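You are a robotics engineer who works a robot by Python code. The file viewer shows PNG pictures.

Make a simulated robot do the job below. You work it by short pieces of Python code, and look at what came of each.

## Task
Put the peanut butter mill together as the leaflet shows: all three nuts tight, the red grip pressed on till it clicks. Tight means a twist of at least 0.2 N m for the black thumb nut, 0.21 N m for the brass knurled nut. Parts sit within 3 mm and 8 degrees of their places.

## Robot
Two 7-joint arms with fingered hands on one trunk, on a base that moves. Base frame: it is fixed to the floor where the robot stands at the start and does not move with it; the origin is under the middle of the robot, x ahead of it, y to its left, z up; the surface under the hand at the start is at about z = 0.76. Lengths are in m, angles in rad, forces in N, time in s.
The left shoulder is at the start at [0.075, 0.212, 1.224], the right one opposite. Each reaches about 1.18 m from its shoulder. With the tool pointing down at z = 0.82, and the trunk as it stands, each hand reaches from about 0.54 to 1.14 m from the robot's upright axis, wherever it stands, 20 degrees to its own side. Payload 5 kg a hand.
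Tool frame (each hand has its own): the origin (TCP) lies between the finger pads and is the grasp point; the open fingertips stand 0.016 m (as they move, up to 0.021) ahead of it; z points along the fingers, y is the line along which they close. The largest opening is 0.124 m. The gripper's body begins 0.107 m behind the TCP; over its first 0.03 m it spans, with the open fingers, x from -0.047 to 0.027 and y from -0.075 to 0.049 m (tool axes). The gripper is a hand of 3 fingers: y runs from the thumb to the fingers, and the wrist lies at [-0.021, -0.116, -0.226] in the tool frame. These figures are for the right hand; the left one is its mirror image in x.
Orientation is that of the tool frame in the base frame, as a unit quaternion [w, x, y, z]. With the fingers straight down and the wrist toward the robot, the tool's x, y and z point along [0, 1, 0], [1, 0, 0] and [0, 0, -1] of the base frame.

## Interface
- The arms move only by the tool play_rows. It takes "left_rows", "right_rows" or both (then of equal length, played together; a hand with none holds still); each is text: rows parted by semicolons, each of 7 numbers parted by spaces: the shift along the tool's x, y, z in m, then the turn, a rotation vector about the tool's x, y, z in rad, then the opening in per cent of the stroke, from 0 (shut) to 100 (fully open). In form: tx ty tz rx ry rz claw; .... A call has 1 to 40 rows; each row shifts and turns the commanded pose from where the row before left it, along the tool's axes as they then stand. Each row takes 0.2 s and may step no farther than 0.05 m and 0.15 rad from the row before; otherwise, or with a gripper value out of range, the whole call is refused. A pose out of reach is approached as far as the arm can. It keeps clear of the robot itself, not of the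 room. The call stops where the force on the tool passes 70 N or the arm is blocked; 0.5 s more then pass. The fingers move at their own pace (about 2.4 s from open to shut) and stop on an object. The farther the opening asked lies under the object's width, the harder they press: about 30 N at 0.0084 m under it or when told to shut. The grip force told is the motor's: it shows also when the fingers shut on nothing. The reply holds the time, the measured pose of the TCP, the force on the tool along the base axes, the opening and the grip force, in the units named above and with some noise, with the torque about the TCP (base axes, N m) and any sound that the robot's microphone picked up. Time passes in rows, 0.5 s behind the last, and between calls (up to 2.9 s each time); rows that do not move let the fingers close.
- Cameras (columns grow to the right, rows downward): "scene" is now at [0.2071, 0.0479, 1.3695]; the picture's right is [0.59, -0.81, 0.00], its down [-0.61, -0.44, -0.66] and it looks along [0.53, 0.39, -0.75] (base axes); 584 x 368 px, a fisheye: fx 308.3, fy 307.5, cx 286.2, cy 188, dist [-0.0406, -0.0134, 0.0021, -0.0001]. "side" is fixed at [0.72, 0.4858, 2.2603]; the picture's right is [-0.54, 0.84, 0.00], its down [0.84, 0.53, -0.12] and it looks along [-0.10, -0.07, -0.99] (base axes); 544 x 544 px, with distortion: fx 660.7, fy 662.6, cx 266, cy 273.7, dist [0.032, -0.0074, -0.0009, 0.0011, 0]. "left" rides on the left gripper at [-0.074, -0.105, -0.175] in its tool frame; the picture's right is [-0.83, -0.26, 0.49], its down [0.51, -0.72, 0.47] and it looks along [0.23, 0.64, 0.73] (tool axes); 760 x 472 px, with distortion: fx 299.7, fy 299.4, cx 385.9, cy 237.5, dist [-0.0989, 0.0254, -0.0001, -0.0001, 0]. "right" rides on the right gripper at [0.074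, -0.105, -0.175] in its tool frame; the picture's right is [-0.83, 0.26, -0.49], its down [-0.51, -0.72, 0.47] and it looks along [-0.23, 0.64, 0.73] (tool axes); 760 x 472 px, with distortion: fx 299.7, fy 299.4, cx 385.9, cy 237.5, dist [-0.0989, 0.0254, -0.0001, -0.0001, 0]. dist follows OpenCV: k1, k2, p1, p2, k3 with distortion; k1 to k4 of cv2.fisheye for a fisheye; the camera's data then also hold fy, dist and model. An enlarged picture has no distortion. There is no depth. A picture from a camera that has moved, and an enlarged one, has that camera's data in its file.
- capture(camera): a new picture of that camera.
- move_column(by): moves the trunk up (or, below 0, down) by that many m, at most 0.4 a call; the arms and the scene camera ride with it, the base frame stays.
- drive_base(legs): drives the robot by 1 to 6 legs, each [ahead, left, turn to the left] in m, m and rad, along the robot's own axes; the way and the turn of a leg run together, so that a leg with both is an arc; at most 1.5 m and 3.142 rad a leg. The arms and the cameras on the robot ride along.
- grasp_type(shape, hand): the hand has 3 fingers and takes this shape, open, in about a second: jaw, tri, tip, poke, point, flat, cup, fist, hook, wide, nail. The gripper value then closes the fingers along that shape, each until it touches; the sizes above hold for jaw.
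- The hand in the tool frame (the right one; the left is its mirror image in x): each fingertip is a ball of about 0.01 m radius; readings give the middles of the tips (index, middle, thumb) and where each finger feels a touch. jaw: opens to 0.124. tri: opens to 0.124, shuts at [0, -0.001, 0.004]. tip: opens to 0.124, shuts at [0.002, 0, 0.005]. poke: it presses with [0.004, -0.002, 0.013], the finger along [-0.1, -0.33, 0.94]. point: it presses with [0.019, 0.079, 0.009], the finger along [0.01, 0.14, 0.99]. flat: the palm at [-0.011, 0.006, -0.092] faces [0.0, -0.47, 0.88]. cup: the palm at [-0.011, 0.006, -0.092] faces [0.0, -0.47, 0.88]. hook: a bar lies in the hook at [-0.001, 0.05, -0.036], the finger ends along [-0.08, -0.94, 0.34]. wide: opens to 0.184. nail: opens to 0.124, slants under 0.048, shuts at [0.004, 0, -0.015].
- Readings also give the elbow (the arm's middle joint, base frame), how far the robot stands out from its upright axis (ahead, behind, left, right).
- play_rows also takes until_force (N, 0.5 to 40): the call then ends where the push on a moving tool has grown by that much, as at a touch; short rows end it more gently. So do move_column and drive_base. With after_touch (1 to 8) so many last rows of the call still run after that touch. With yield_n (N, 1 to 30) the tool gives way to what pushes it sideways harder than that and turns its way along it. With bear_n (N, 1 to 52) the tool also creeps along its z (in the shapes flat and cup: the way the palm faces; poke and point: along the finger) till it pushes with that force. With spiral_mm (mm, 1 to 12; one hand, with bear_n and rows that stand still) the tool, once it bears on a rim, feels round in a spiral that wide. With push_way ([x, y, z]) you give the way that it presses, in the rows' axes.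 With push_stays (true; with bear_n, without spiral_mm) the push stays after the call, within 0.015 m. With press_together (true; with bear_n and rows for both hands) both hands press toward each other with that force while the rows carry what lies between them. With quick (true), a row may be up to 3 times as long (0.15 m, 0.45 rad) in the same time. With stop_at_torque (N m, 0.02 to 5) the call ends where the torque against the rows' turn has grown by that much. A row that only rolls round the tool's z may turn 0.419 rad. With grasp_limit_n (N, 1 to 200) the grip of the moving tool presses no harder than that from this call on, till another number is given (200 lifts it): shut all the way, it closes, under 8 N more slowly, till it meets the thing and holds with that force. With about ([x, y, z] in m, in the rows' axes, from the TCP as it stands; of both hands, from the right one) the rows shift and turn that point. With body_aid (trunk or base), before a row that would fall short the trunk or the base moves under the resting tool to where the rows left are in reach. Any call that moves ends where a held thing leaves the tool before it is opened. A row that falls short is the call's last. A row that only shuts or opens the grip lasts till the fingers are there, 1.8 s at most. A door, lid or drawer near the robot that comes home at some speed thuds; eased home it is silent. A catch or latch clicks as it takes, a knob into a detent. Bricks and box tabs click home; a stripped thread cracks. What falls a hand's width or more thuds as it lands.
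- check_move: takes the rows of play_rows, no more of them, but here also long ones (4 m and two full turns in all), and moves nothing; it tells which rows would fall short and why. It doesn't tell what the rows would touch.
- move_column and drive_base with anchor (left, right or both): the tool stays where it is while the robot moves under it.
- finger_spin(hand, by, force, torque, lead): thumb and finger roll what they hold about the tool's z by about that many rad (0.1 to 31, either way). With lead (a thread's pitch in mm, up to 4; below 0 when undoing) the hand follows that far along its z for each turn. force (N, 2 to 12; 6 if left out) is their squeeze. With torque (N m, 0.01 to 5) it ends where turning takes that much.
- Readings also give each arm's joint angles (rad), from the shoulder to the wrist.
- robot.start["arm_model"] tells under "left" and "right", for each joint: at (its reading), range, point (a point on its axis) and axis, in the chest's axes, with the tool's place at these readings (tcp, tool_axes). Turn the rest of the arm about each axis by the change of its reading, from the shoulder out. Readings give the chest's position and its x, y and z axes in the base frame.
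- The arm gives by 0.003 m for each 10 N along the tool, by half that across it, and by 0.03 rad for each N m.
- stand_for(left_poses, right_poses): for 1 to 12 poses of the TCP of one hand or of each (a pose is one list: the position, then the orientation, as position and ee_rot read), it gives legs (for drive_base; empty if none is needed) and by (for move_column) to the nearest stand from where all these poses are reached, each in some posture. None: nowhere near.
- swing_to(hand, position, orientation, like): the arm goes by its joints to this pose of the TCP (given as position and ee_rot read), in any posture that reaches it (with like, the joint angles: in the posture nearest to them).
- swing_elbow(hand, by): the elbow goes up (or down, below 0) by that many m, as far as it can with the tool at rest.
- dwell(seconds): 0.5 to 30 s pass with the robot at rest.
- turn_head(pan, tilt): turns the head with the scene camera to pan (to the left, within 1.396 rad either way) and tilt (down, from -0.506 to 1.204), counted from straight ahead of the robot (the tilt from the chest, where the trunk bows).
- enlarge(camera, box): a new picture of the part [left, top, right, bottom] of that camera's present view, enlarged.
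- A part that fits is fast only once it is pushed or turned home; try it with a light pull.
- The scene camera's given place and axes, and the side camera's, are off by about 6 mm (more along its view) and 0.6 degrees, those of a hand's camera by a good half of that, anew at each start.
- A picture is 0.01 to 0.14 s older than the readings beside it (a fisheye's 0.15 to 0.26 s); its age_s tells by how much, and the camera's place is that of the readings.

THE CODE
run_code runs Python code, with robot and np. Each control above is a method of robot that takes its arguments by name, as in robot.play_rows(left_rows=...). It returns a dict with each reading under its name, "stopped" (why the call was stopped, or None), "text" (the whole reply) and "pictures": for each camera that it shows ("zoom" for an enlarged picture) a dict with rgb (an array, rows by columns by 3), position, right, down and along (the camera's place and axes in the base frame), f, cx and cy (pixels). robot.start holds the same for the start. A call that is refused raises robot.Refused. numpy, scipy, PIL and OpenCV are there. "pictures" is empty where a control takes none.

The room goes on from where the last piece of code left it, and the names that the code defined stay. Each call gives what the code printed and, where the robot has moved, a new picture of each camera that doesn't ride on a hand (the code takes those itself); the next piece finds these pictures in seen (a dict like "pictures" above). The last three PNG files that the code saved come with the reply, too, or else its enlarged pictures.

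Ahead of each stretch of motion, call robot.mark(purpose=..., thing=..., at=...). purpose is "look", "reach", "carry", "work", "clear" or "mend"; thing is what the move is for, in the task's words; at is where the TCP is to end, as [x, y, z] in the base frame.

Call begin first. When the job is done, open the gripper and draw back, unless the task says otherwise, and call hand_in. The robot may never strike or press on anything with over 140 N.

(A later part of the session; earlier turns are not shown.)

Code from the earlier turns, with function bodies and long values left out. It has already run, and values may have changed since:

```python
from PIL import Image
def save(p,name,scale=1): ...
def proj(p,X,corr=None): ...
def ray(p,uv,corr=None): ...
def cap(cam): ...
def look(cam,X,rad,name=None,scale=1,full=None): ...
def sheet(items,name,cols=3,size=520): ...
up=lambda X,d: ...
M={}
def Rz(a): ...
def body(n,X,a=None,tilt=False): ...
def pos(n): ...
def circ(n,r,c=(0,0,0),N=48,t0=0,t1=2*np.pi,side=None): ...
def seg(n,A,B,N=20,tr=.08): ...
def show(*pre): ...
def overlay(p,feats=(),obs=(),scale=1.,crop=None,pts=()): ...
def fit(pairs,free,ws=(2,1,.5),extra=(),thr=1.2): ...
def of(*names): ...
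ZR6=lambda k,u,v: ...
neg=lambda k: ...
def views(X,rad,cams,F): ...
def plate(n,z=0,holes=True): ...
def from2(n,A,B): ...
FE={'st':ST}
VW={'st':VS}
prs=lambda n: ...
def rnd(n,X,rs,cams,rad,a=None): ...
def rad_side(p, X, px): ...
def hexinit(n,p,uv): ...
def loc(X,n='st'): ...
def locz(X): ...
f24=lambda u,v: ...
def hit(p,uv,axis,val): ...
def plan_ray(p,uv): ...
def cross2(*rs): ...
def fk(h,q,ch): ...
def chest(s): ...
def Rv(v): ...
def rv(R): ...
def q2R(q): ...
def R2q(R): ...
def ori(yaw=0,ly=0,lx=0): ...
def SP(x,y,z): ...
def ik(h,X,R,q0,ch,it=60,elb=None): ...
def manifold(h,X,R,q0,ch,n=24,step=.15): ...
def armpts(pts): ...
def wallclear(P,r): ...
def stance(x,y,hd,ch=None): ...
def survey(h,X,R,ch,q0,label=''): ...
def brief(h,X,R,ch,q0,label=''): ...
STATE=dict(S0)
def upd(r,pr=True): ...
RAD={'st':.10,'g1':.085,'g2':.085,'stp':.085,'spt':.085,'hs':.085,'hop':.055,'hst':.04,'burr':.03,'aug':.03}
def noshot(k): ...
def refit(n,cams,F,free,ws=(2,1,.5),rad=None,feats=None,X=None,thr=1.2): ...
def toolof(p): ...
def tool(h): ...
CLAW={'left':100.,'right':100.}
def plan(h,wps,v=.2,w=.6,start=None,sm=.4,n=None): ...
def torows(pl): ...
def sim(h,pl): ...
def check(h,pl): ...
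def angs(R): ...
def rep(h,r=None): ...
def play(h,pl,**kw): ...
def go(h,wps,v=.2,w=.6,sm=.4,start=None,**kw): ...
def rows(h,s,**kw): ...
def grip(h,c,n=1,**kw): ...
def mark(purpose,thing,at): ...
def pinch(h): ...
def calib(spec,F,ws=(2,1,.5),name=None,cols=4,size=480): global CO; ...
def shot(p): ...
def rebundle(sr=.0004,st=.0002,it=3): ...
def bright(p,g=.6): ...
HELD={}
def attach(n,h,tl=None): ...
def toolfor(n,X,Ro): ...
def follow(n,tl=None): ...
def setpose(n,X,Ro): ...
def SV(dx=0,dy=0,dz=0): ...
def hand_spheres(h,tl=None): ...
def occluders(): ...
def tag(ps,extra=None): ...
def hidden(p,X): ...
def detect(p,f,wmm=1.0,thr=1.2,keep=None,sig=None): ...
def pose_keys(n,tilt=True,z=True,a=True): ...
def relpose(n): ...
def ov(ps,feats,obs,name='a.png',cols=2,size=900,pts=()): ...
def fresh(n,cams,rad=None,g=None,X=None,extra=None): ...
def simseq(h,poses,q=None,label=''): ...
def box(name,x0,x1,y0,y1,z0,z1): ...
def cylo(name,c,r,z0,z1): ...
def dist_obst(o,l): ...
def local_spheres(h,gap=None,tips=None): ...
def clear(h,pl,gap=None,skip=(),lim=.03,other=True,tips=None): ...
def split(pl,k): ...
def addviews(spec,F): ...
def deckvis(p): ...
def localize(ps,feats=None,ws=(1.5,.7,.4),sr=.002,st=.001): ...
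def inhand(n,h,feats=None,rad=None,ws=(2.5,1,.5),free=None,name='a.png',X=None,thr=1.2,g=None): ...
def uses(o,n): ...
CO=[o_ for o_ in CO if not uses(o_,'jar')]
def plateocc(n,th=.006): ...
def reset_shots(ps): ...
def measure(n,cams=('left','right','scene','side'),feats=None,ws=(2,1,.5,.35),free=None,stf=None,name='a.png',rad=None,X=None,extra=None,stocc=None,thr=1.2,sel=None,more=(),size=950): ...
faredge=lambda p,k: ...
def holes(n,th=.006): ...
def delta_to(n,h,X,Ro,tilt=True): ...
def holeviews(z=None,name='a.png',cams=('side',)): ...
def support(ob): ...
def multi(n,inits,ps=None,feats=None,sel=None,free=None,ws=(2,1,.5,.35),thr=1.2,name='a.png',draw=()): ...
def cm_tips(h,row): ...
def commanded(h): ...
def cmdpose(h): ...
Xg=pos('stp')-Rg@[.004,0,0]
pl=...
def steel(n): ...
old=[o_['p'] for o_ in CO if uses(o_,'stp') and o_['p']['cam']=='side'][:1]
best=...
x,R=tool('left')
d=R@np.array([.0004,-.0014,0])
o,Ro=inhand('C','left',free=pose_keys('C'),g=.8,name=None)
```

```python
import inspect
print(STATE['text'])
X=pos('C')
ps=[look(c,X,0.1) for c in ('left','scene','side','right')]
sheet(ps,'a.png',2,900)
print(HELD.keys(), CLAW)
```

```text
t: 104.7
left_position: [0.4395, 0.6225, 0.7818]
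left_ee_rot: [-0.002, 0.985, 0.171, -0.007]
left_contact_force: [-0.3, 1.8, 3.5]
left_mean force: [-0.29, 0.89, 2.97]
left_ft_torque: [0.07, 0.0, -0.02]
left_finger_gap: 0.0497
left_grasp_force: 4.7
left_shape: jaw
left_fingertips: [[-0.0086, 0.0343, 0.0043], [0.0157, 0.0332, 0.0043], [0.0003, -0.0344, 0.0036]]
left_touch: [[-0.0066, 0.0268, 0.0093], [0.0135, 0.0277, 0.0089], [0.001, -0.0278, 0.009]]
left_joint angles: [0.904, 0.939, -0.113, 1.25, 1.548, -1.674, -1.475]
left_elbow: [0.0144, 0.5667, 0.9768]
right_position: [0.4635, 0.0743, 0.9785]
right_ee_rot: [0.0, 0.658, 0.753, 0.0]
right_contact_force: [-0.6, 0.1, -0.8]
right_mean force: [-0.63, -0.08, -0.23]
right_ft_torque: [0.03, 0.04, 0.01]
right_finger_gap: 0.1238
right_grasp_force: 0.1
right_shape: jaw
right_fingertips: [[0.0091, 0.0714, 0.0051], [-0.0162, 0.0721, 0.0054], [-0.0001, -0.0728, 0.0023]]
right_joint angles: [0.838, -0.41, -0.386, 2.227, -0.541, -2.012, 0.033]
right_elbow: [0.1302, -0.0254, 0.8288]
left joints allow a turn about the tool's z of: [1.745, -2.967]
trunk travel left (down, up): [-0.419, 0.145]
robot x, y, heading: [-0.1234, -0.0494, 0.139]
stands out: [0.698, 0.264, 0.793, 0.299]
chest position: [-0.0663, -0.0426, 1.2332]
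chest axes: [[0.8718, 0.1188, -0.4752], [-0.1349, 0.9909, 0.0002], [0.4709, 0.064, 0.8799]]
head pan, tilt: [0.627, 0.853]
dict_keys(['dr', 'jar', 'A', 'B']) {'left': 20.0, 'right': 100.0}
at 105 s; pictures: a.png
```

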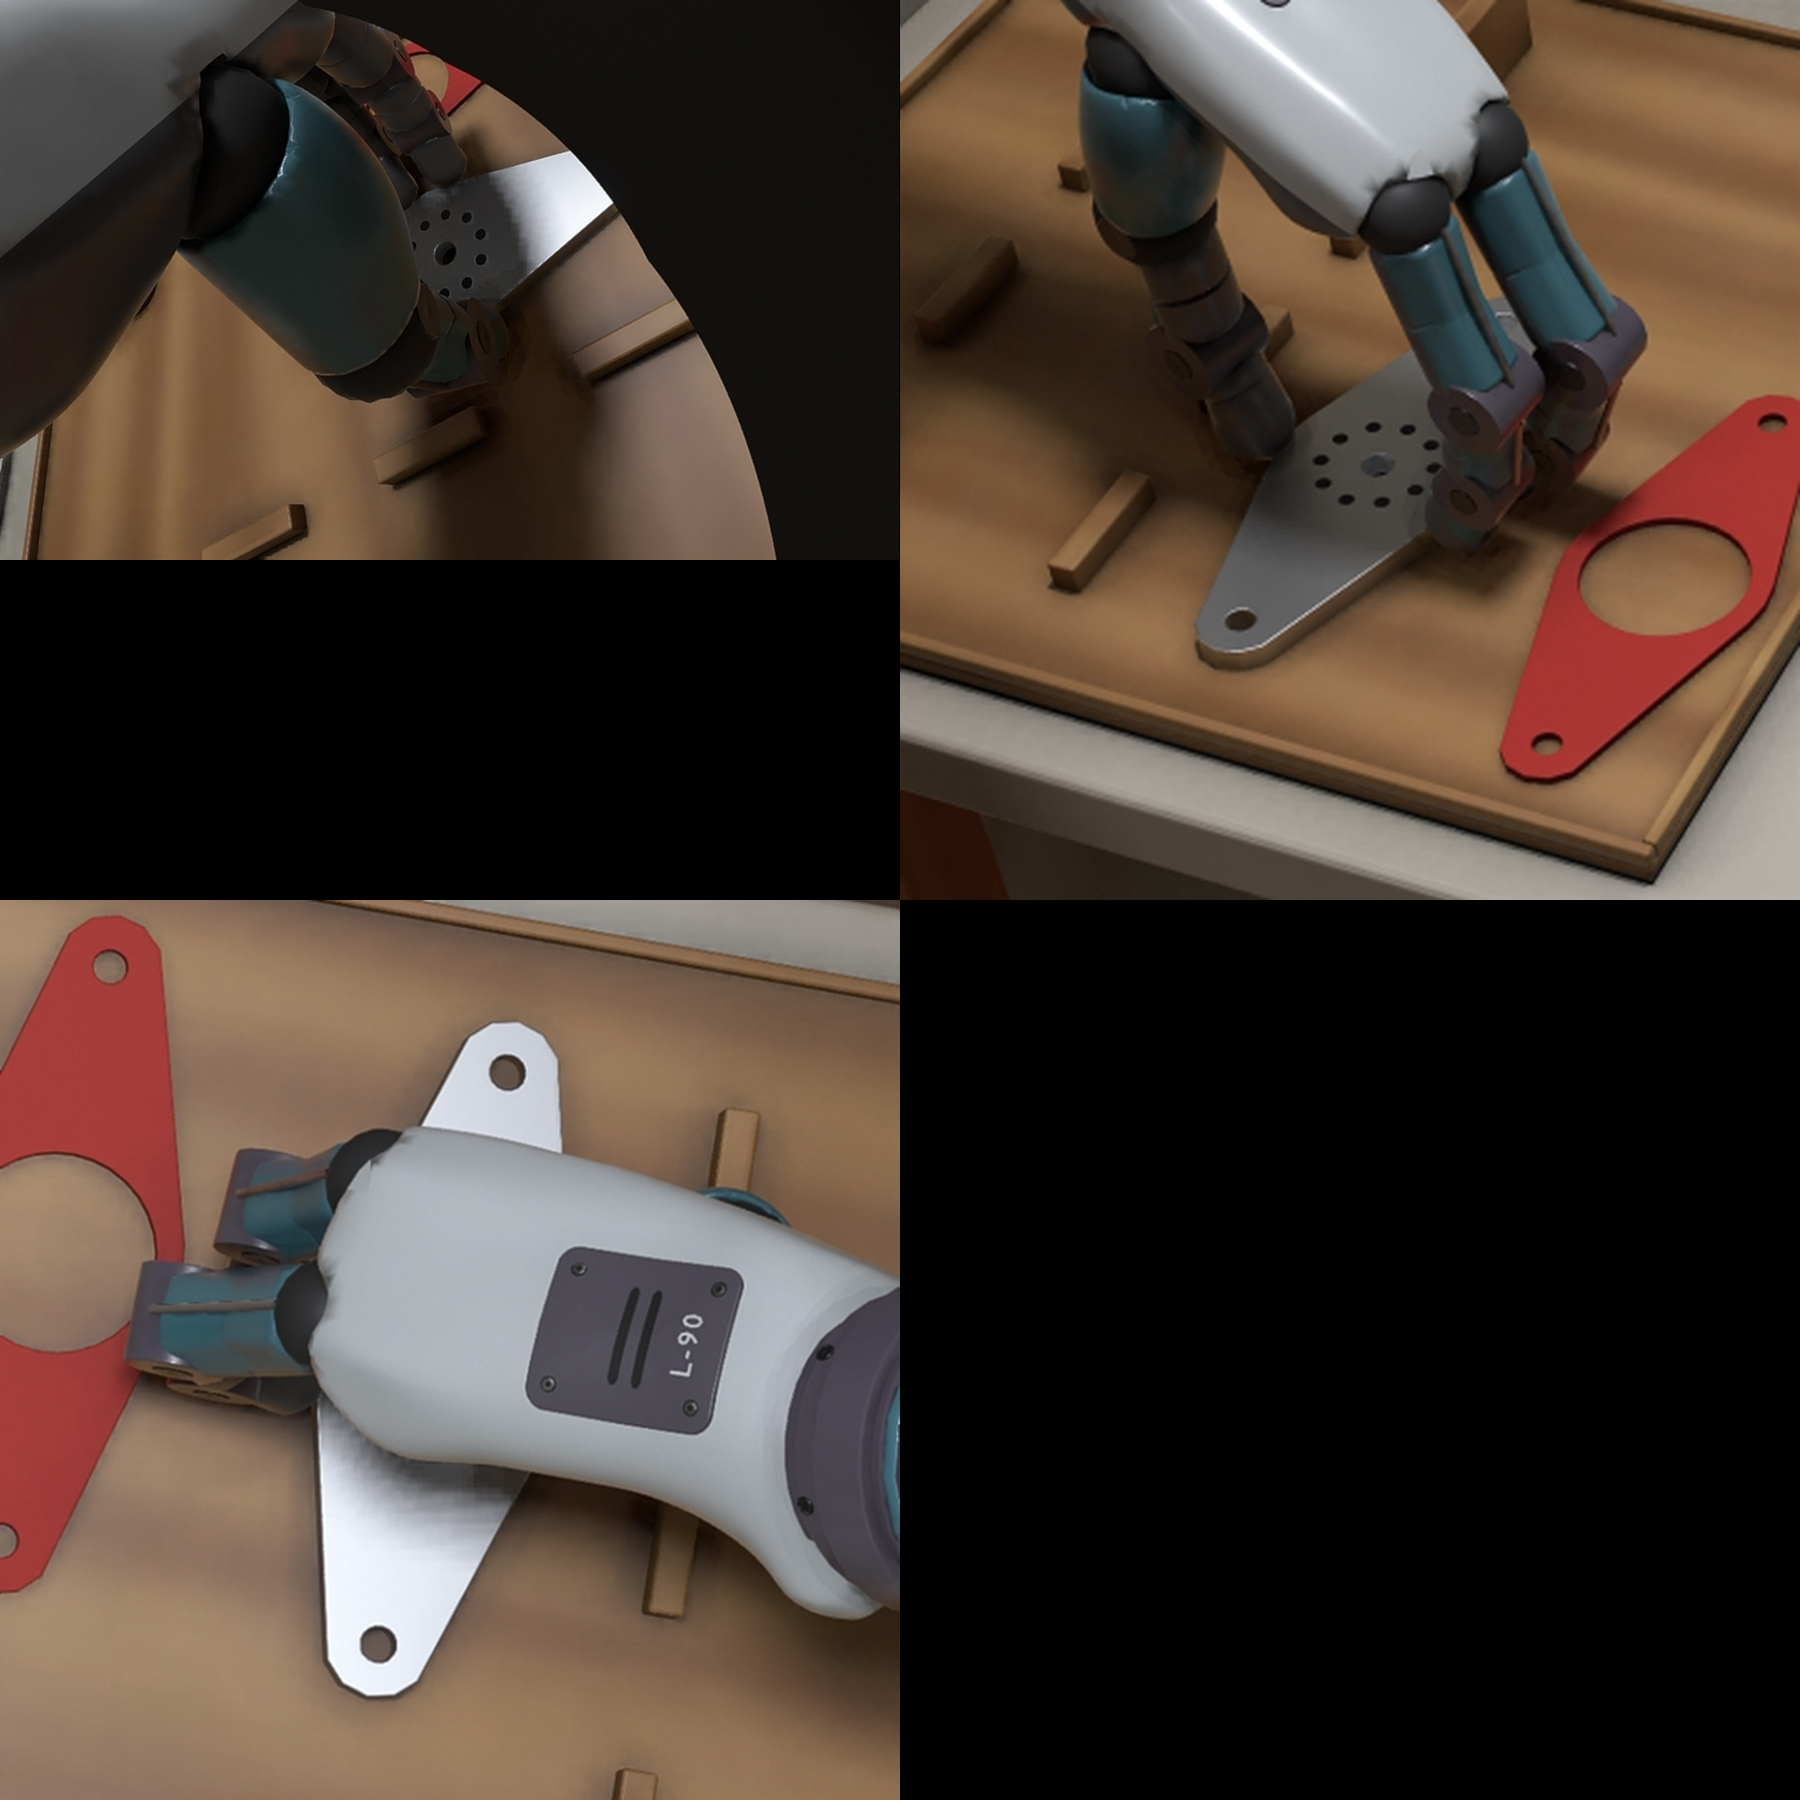

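```python
attach('C','left')
mark('carry','steel sieve plate',SP(0,0,0.93))
r=rows('left','0 0 -0.002 0 0 0 20;0 0 -0.003 0 0 0 20;0 0 -0.003 0 0 0 20;0 0 -0.003 0 0 0 20;0 0 0 0 0 0 20;0 0 0 0 0 0 20;0 0 0 0 0 0 20')
print(STATE['text'][:900])
X=pos('C')
ps=[look(c,X,0.1) for c in ('left','scene')]
sheet(ps,'a.png',2,900)
```

```text
left t 106.0 at [-0.0623  0.2528  0.7888] ang [-93.39   0.72  -0.48] F [-0.3  0.5  0.1] T [-0.05  0.02  0.03] gap 0.0332 grip 0.1
   tips [[-0.0082, 0.0261, 0.0045], [0.0155, 0.0271, 0.0038], [0.0004, -0.0266, 0.0044]] q [0.906, 0.942, -0.11, 1.258, 1.553, -1.681, -1.466] elb [-0.47  0.38  0.98] clr [0.05  0.601 0.147]
   ! left joints allow a turn about the tool's z of: [1.745, -2.967]
   ! stopped in row 5 (left hand): the held thing left the tool; the commanded pose is now the measured one
t: 106.0
left_position: [0.4403, 0.6217, 0.7897]
left_ee_rot: [-0.001, 0.985, 0.171, -0.007]
left_contact_force: [-0.5, 0.3, 0.1]
left_ft_torque: [-0.05, 0.0, 0.03]
left_finger_gap: 0.0332
left_grasp_force: 0.1
left_shape: jaw
left_fingertips: [[-0.0082, 0.0261, 0.0045], [0.0155, 0.0271, 0.0038], [0.0004, -0.0266, 0.0044]]
left_joint angles: [0.906, 0.942, -0.11, 1.258, 1.553, -1.681, -1.466]
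left_elbow: [0.0172, 0.5749, 0.9762]
right_position: [0.4637, 0.0745, 0.9784]
right_ee_rot: [0.0, 0.658, 0.753, 0.0]
right_contact_force: [-0.8, 0.1, -0.6]
right_ft_torque: [0.0, 0.05, -0.03]
right_finger_gap: 0.1238
right_grasp_force: 0.1
right_shape: jaw
right_fingertips: [[0.0091, 0.0714, 0.0051], [-0.0162, 0.0721, 0.0054], [-0.0001, -0.0728, 0.0023]]
right_joint angles: [0.838, -0.41, -0.386, 2.227, -0.541, -2.012, 0.033]
right_elbow: [0.1302, -0.0254, 0.8288]
left joints allow a turn about the
at 106 s; pictures: scene, side, a.png
```

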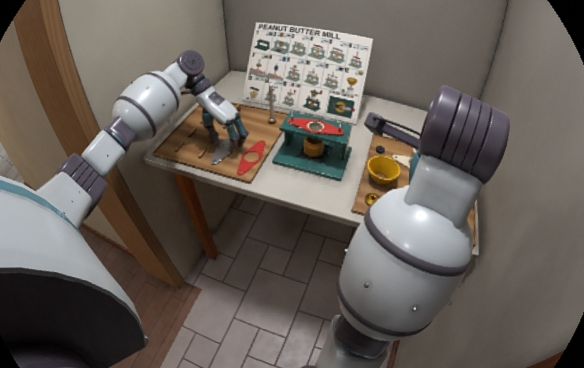

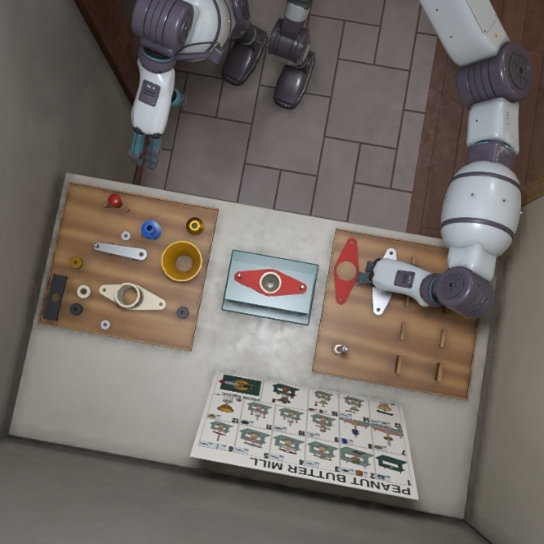

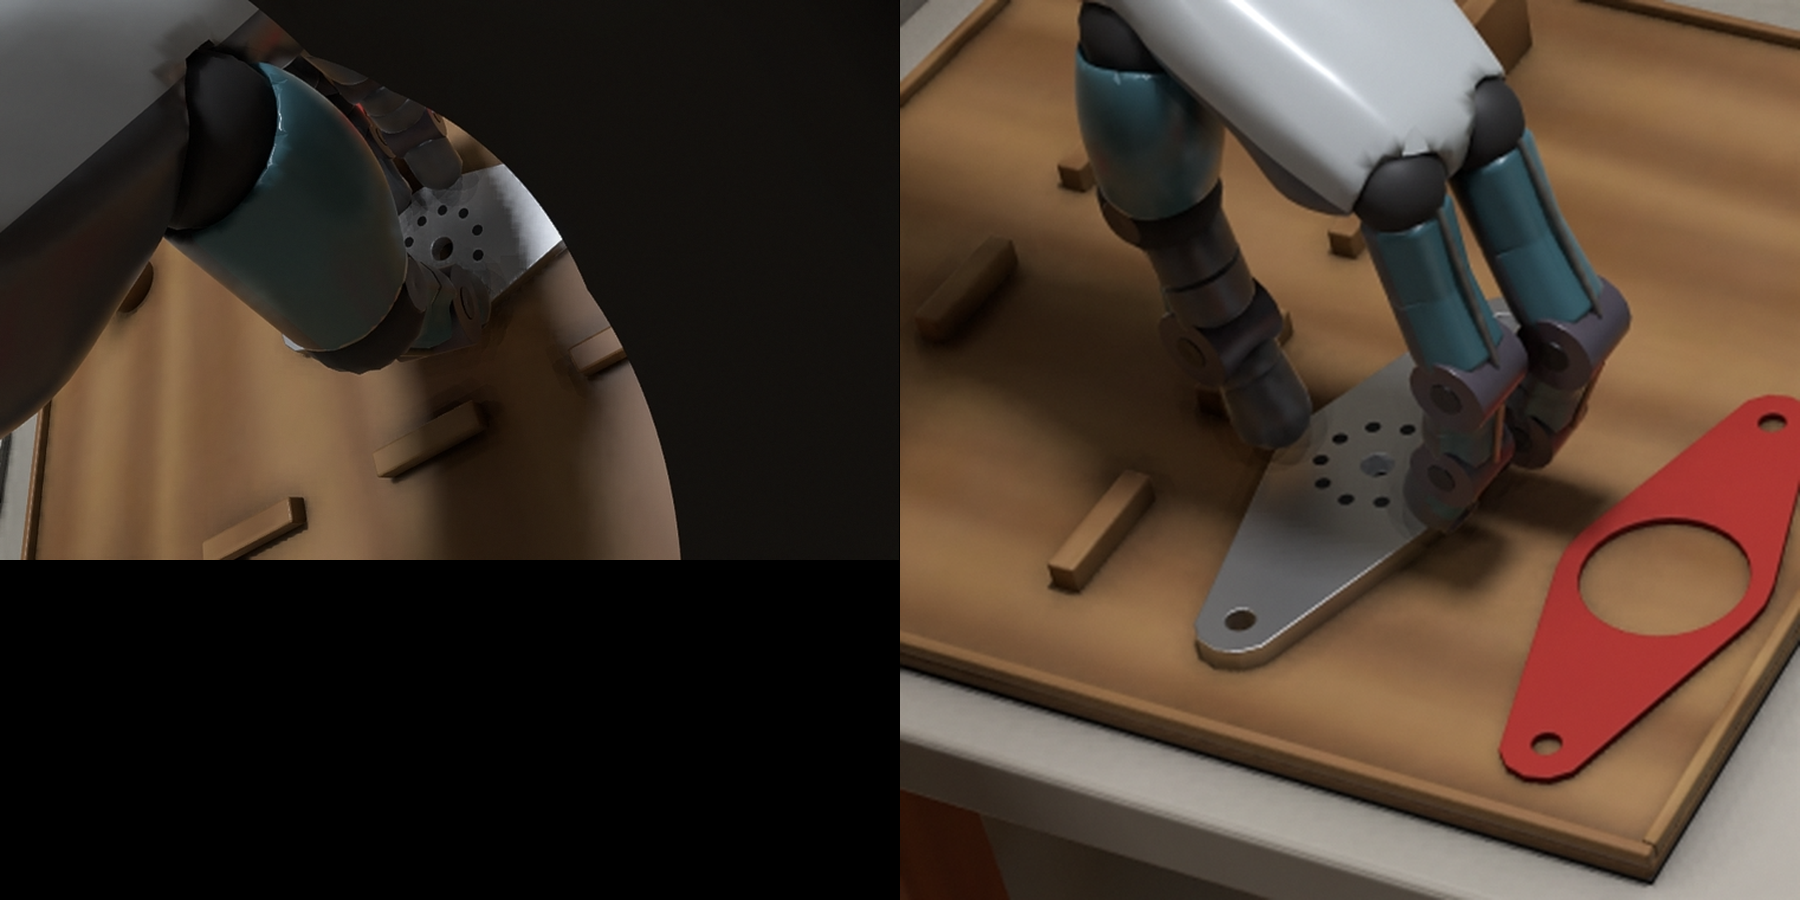

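```python
mark('mend','steel sieve plate',SP(-0.0607,0.254,0.803))
r=rows('left','0 0 -0.007 0 0 0 27;0 0 -0.007 0 0 0 27')
r=robot.grasp_type(shape='nail',hand='left'); upd(r,False); CLAW['left']=100; rep('left')
r=grip('left',54,1)
x,R=tool('left')
ps=[look(c,x,0.07) for c in ('left','scene')]
sheet(ps,'a.png',2,900)
```

```text
left t 107.0 at [-0.0616  0.2529  0.8024] ang [-93.3    0.73  -0.49] F [ 0.4 -0.2  0.7] T [ 0.01  0.05 -0.01] gap 0.032 grip 0.0
   tips [[-0.0074, 0.0261, 0.0054], [0.016, 0.0256, 0.0053], [0.0004, -0.0266, 0.0044]] q [0.915, 0.949, -0.106, 1.274, 1.559, -1.693, -1.449] elb [-0.47  0.38  0.98] clr [0.05  0.601 0.156]
   ! left joints allow a turn about the tool's z of: [1.745, -2.967]
left t 107.9 at [-0.0616  0.253   0.802 ] ang [-93.26   0.76  -0.47] F [-0.2  0.6  0.1] T [-0.   -0.01  0.01] gap 0.1106 grip 0.0
   tips [[-0.0006, 0.0695, 0.0028], [0.013, -0.0026, -0.054], [0.0004, -0.0709, 0.0021]] q [0.915, 0.949, -0.106, 1.272, 1.559, -1.693, -1.449] elb [-0.47  0.38  0.98] clr [0.05  0.601 0.156]
left t 109.7 at [-0.0617  0.253   0.802 ] ang [-93.27   0.77  -0.48] F [-0.  -1.1 -0.3] T [-0.   -0.01  0.04] gap 0.0691 grip 8.7
   tips [[0.0002, 0.0404, 0.0011], [0.0129, -0.0046, -0.0572], [0.0004, -0.0413, 0.0021]] q [0.915, 0.949, -0.106, 1.272, 1.559, -1.693, -1.449] elb [-0.47  0.38  0.98] clr [0.05  0.601 0.156]
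   ! left_mean force: [0.02, -0.17, -0.02]
   ! right_mean force: [-0.02, -0.09, -0.15]
   ! left joints allow a turn about the tool's z of: [1.745, -2.967]
at 110 s; pictures: scene, side, a.png
```

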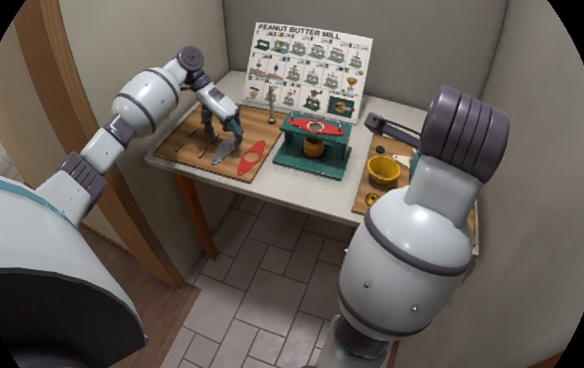

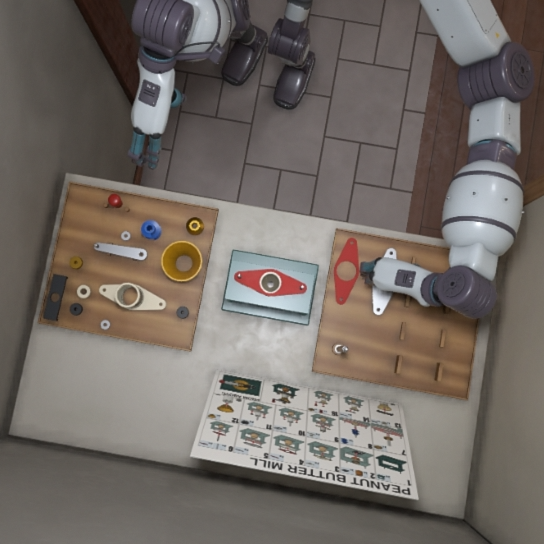

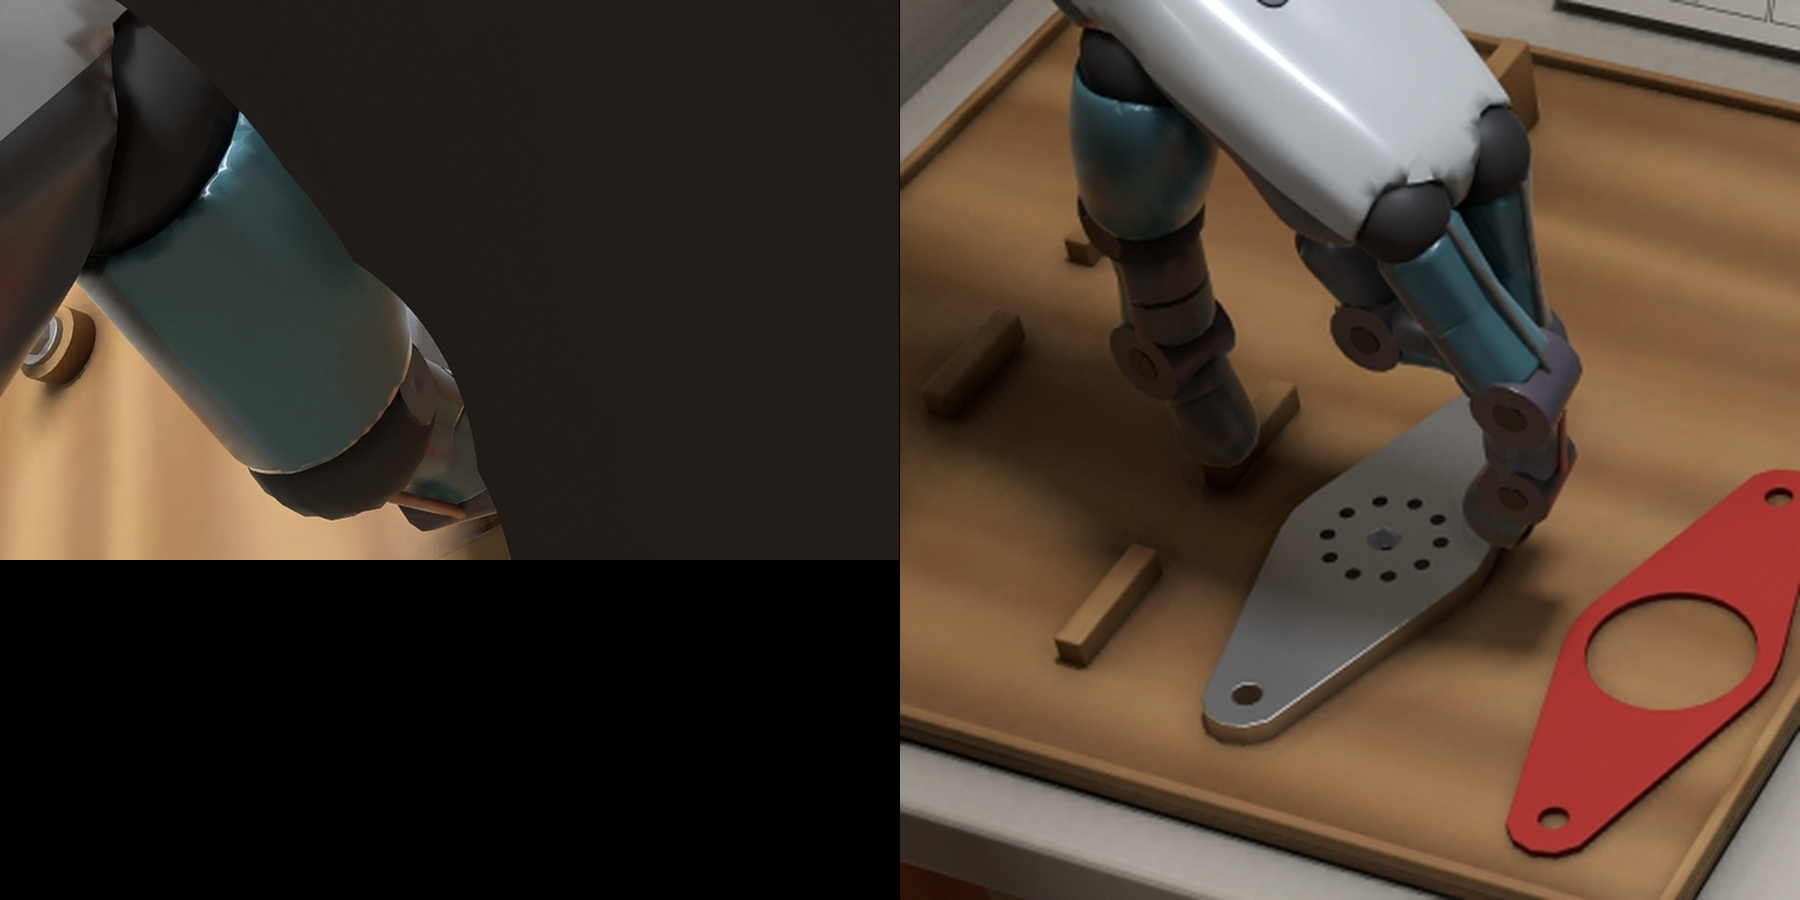

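```python
x,R=tool('left')
T=[x+R@np.array(t) for t in STATE['left_fingertips']]
ps=[look('scene',T[0],0.03),look('scene',T[2],0.03),look('left',T[0],0.03),look('right',x,0.07)]
ims=[None if p is None else Image.fromarray(np.clip((p['rgb']/255.)**0.55*255,0,255).astype(np.uint8)) for p in ps]
sheet(ims,'a.png',2,900)
print(STATE['text'][:700])
p=cap('left'); save(p['rgb'],'b.png') if False else Image.fromarray(p['rgb']).resize((1520,944)).save('b.png')
```

```text
t: 109.7
left_position: [0.4407, 0.6223, 0.8018]
left_ee_rot: [-0.003, 0.985, 0.172, -0.007]
left_contact_force: [0.4, -1.0, -0.3]
left_mean force: [0.02, -0.17, -0.02]
left_ft_torque: [0.0, -0.01, 0.04]
left_finger_gap: 0.0691
left_grasp_force: 8.7
left_shape: nail
left_fingertips: [[0.0002, 0.0404, 0.0011], [0.0129, -0.0046, -0.0572], [0.0004, -0.0413, 0.0021]]
left_joint angles: [0.915, 0.949, -0.106, 1.272, 1.559, -1.693, -1.449]
left_elbow: [0.0141, 0.5749, 0.98]
right_position: [0.4637, 0.0745, 0.9783]
right_ee_rot: [0.0, 0.658, 0.753, 0.0]
right_contact_force: [0.1, 0.0, -0.3]
right_mean force: [-0.02, -0.09, -0.15]
right_ft_torque: [0.01, -0.01, 0.0]
right_finger_gap: 0.1238
right_gr
at 110 s; pictures: a.png, b.png
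```

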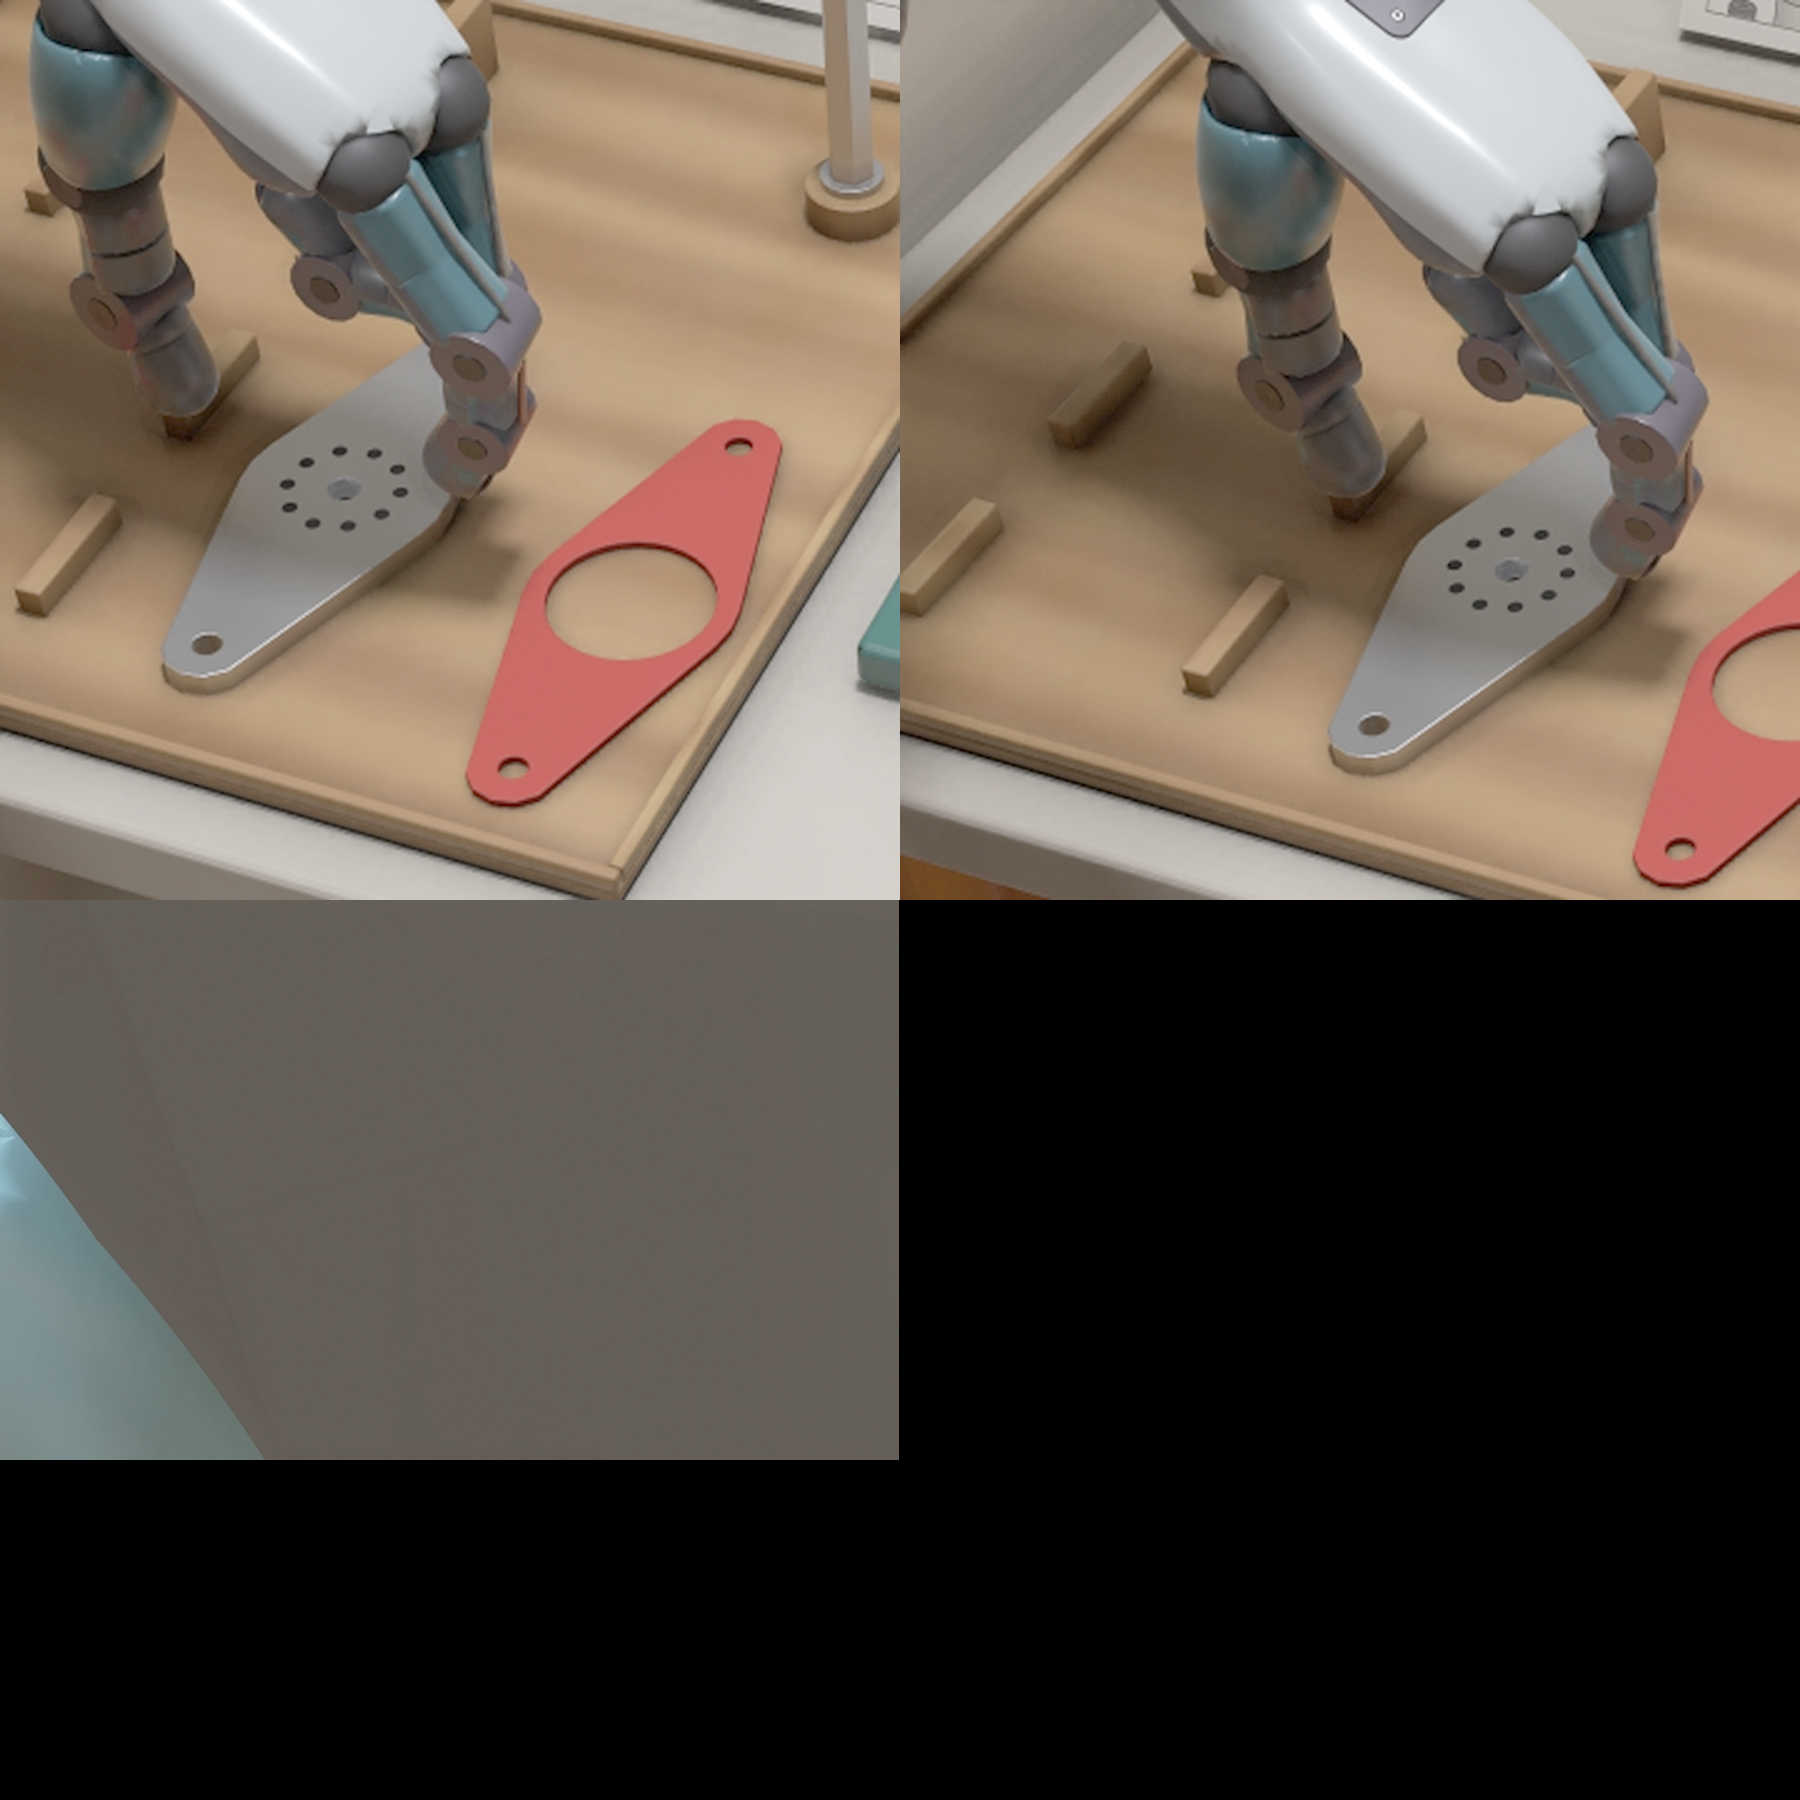

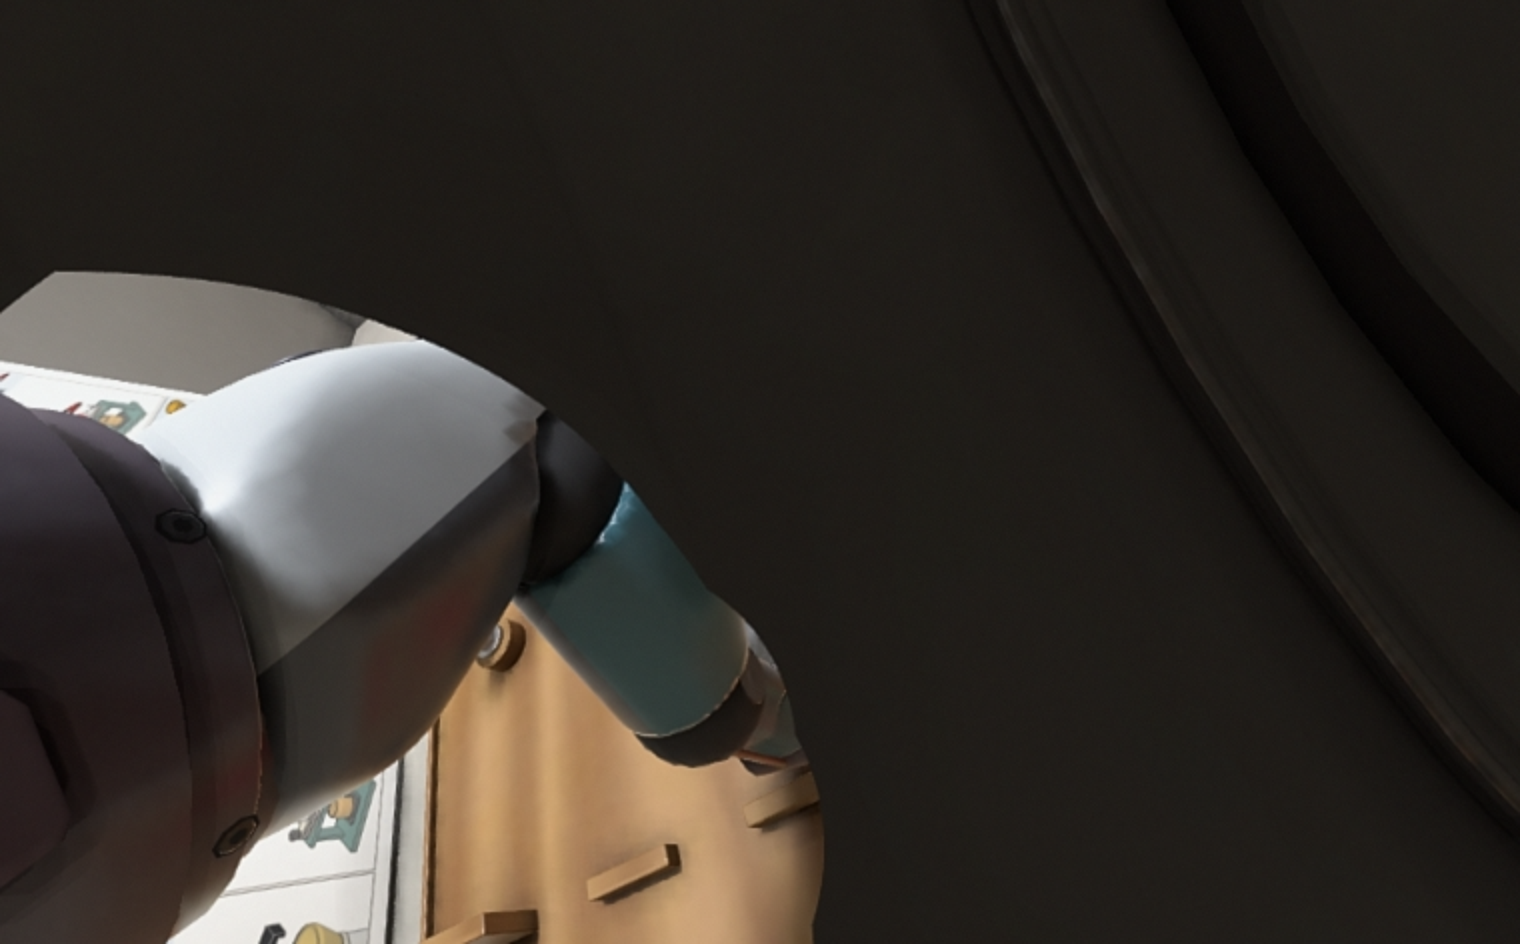

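```python
ims=[]
for c in (46,38):
    r=grip('left',c,1)
    x,R=tool('left')
    p=look('scene',x,0.03); ims.append(Image.fromarray(np.clip((p['rgb']/255.)**0.55*255,0,255).astype(np.uint8)))
    VW['nail%d'%c]=[p,look('side',x,0.06)]
sheet(ims,'a.png',2,1000)
```

```text
left t 110.6 at [-0.0617  0.253   0.802 ] ang [-93.27   0.77  -0.48] F [-0.2  0.6 -0.7] T [ 0.   -0.02 -0.01] gap 0.057 grip 0.0
   tips [[-0.0019, 0.0381, -0.0084], [0.0132, -0.0038, -0.056], [-0.001, -0.0392, -0.0088]] q [0.915, 0.949, -0.106, 1.272, 1.559, -1.693, -1.449] elb [-0.47  0.38  0.98] clr [0.05  0.601 0.156]
   ! left_mean force: [0.11, -0.39, 0.09]
   ! right_mean force: [-0.16, 0.1, -0.01]
   ! left joints allow a turn about the tool's z of: [1.745, -2.967]
left t 112.1 at [-0.0617  0.253   0.802 ] ang [-93.27   0.76  -0.48] F [-0.6 -0.5 -0.5] T [ 0.01 -0.   -0.01] gap 0.0479 grip 0.0
   tips [[-0.003, 0.0331, -0.0153], [0.0133, -0.0043, -0.0566], [-0.0024, -0.0338, -0.016]] q [0.915, 0.949, -0.106, 1.272, 1.559, -1.693, -1.449] elb [-0.47  0.38  0.98] clr [0.05  0.601 0.156]
   ! left_mean force: [-0.02, -0.03, 0.24]
   ! right_mean force: [0.01, -0.07, -0.01]
   ! left joints allow a turn about the tool's z of: [1.745, -2.967]
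at 112 s; pictures: scene, side, a.png
```

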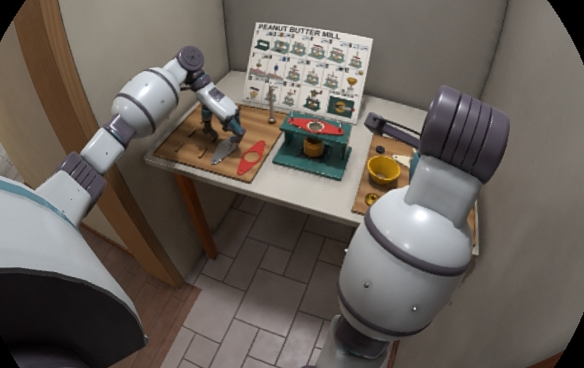

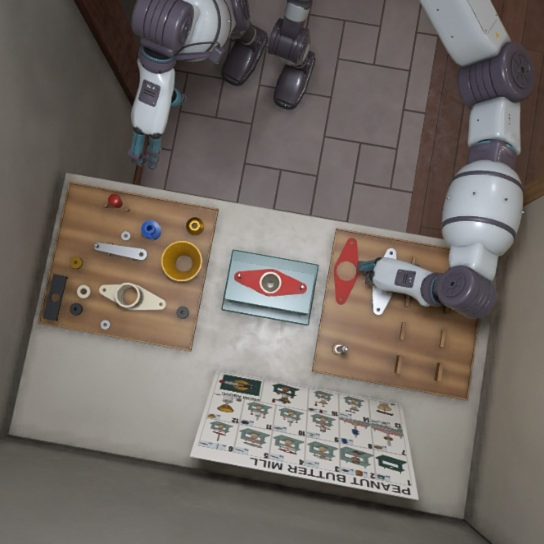

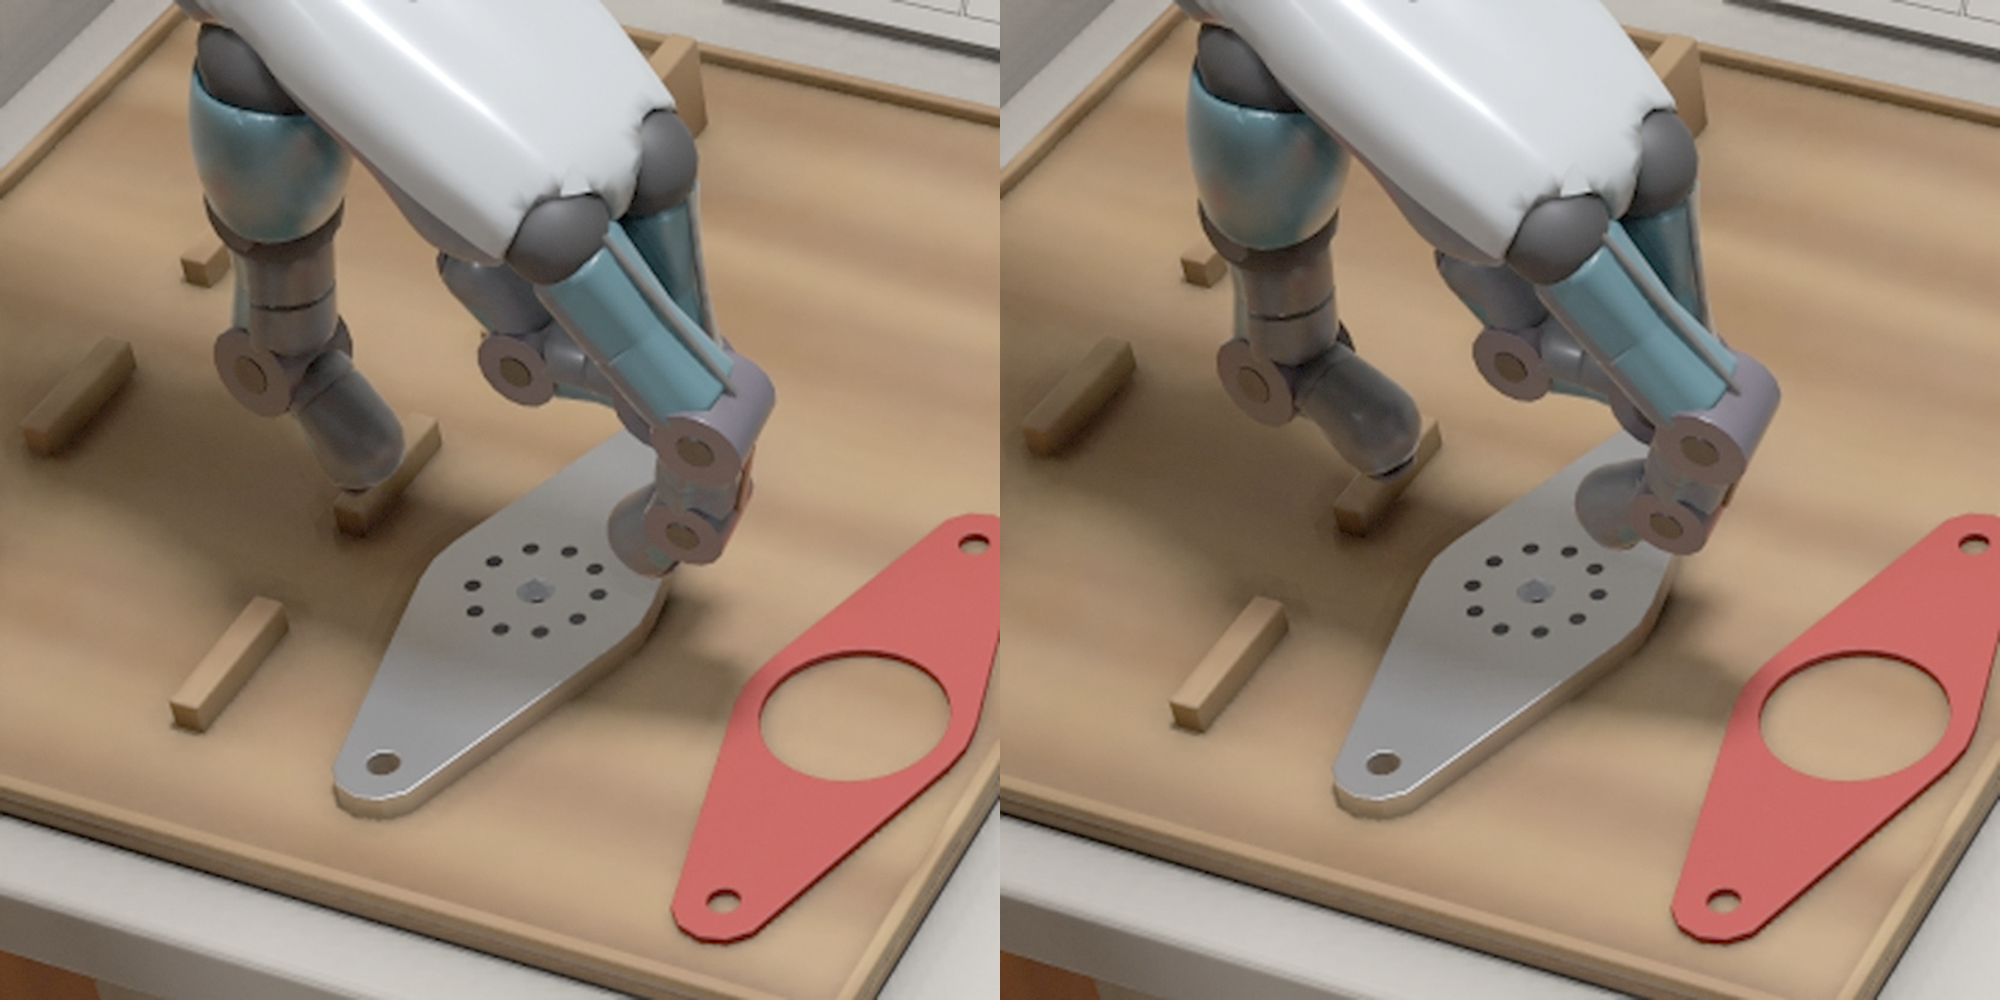

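```python
x,R=tool('left')
p=VW['nail38'][0]; print(p['rgb'].shape, p['f'])
T=[x+R@np.array(t) for t in STATE['left_fingertips']]
print([ (np.array(proj(p,t)).ravel()*1000/p['rgb'].shape[1]).round(0) for t in T])
def ontool(p,uv,xt,sc=1000):
    s=p['rgb'].shape[1]/sc
    rr=ray(p,np.array(uv)*s)
    o,d=rr if isinstance(rr,tuple) else (np.array(p['position']),rr)
    o=R.T@(np.ravel(o)-x); d=R.T@np.ravel(d); t=(xt-o[0])/d[0]; return o+t*d
for nm,uv,xt in [('thumb joint',(250,385),-0.0135),('thumb ball',(380,430),-0.002),('thumb nail',(400,472),-0.002),('idx dip',(662,523),-0.012),('idx pip',(697,452),-0.012),('idx ball',(610,502),-0.003)]:
    print(nm,(ontool(p,uv,xt)*1000).round(1))
im=Image.fromarray(np.clip((p['rgb']/255.)**0.5*255,0,255).astype(np.uint8)); s=im.width/1000
im.crop([int(v*s) for v in (200,300,800,620)]).resize((1800,960),Image.BICUBIC).save('a.png')
```

```text
(584, 584, 3) 2178.6
[array([613., 495.]), array([485., 265.]), array([367., 414.])]
thumb joint [-13.5 -56.6 -24.9]
thumb ball [ -2.  -31.2 -12. ]
thumb nail [ -2.  -27.9  -0.6]
idx dip [-12.   51.8 -20.1]
idx pip [-12.   63.7 -44.2]
idx ball [ -3.   31.8 -12.7]
at 112 s; pictures: a.png
```

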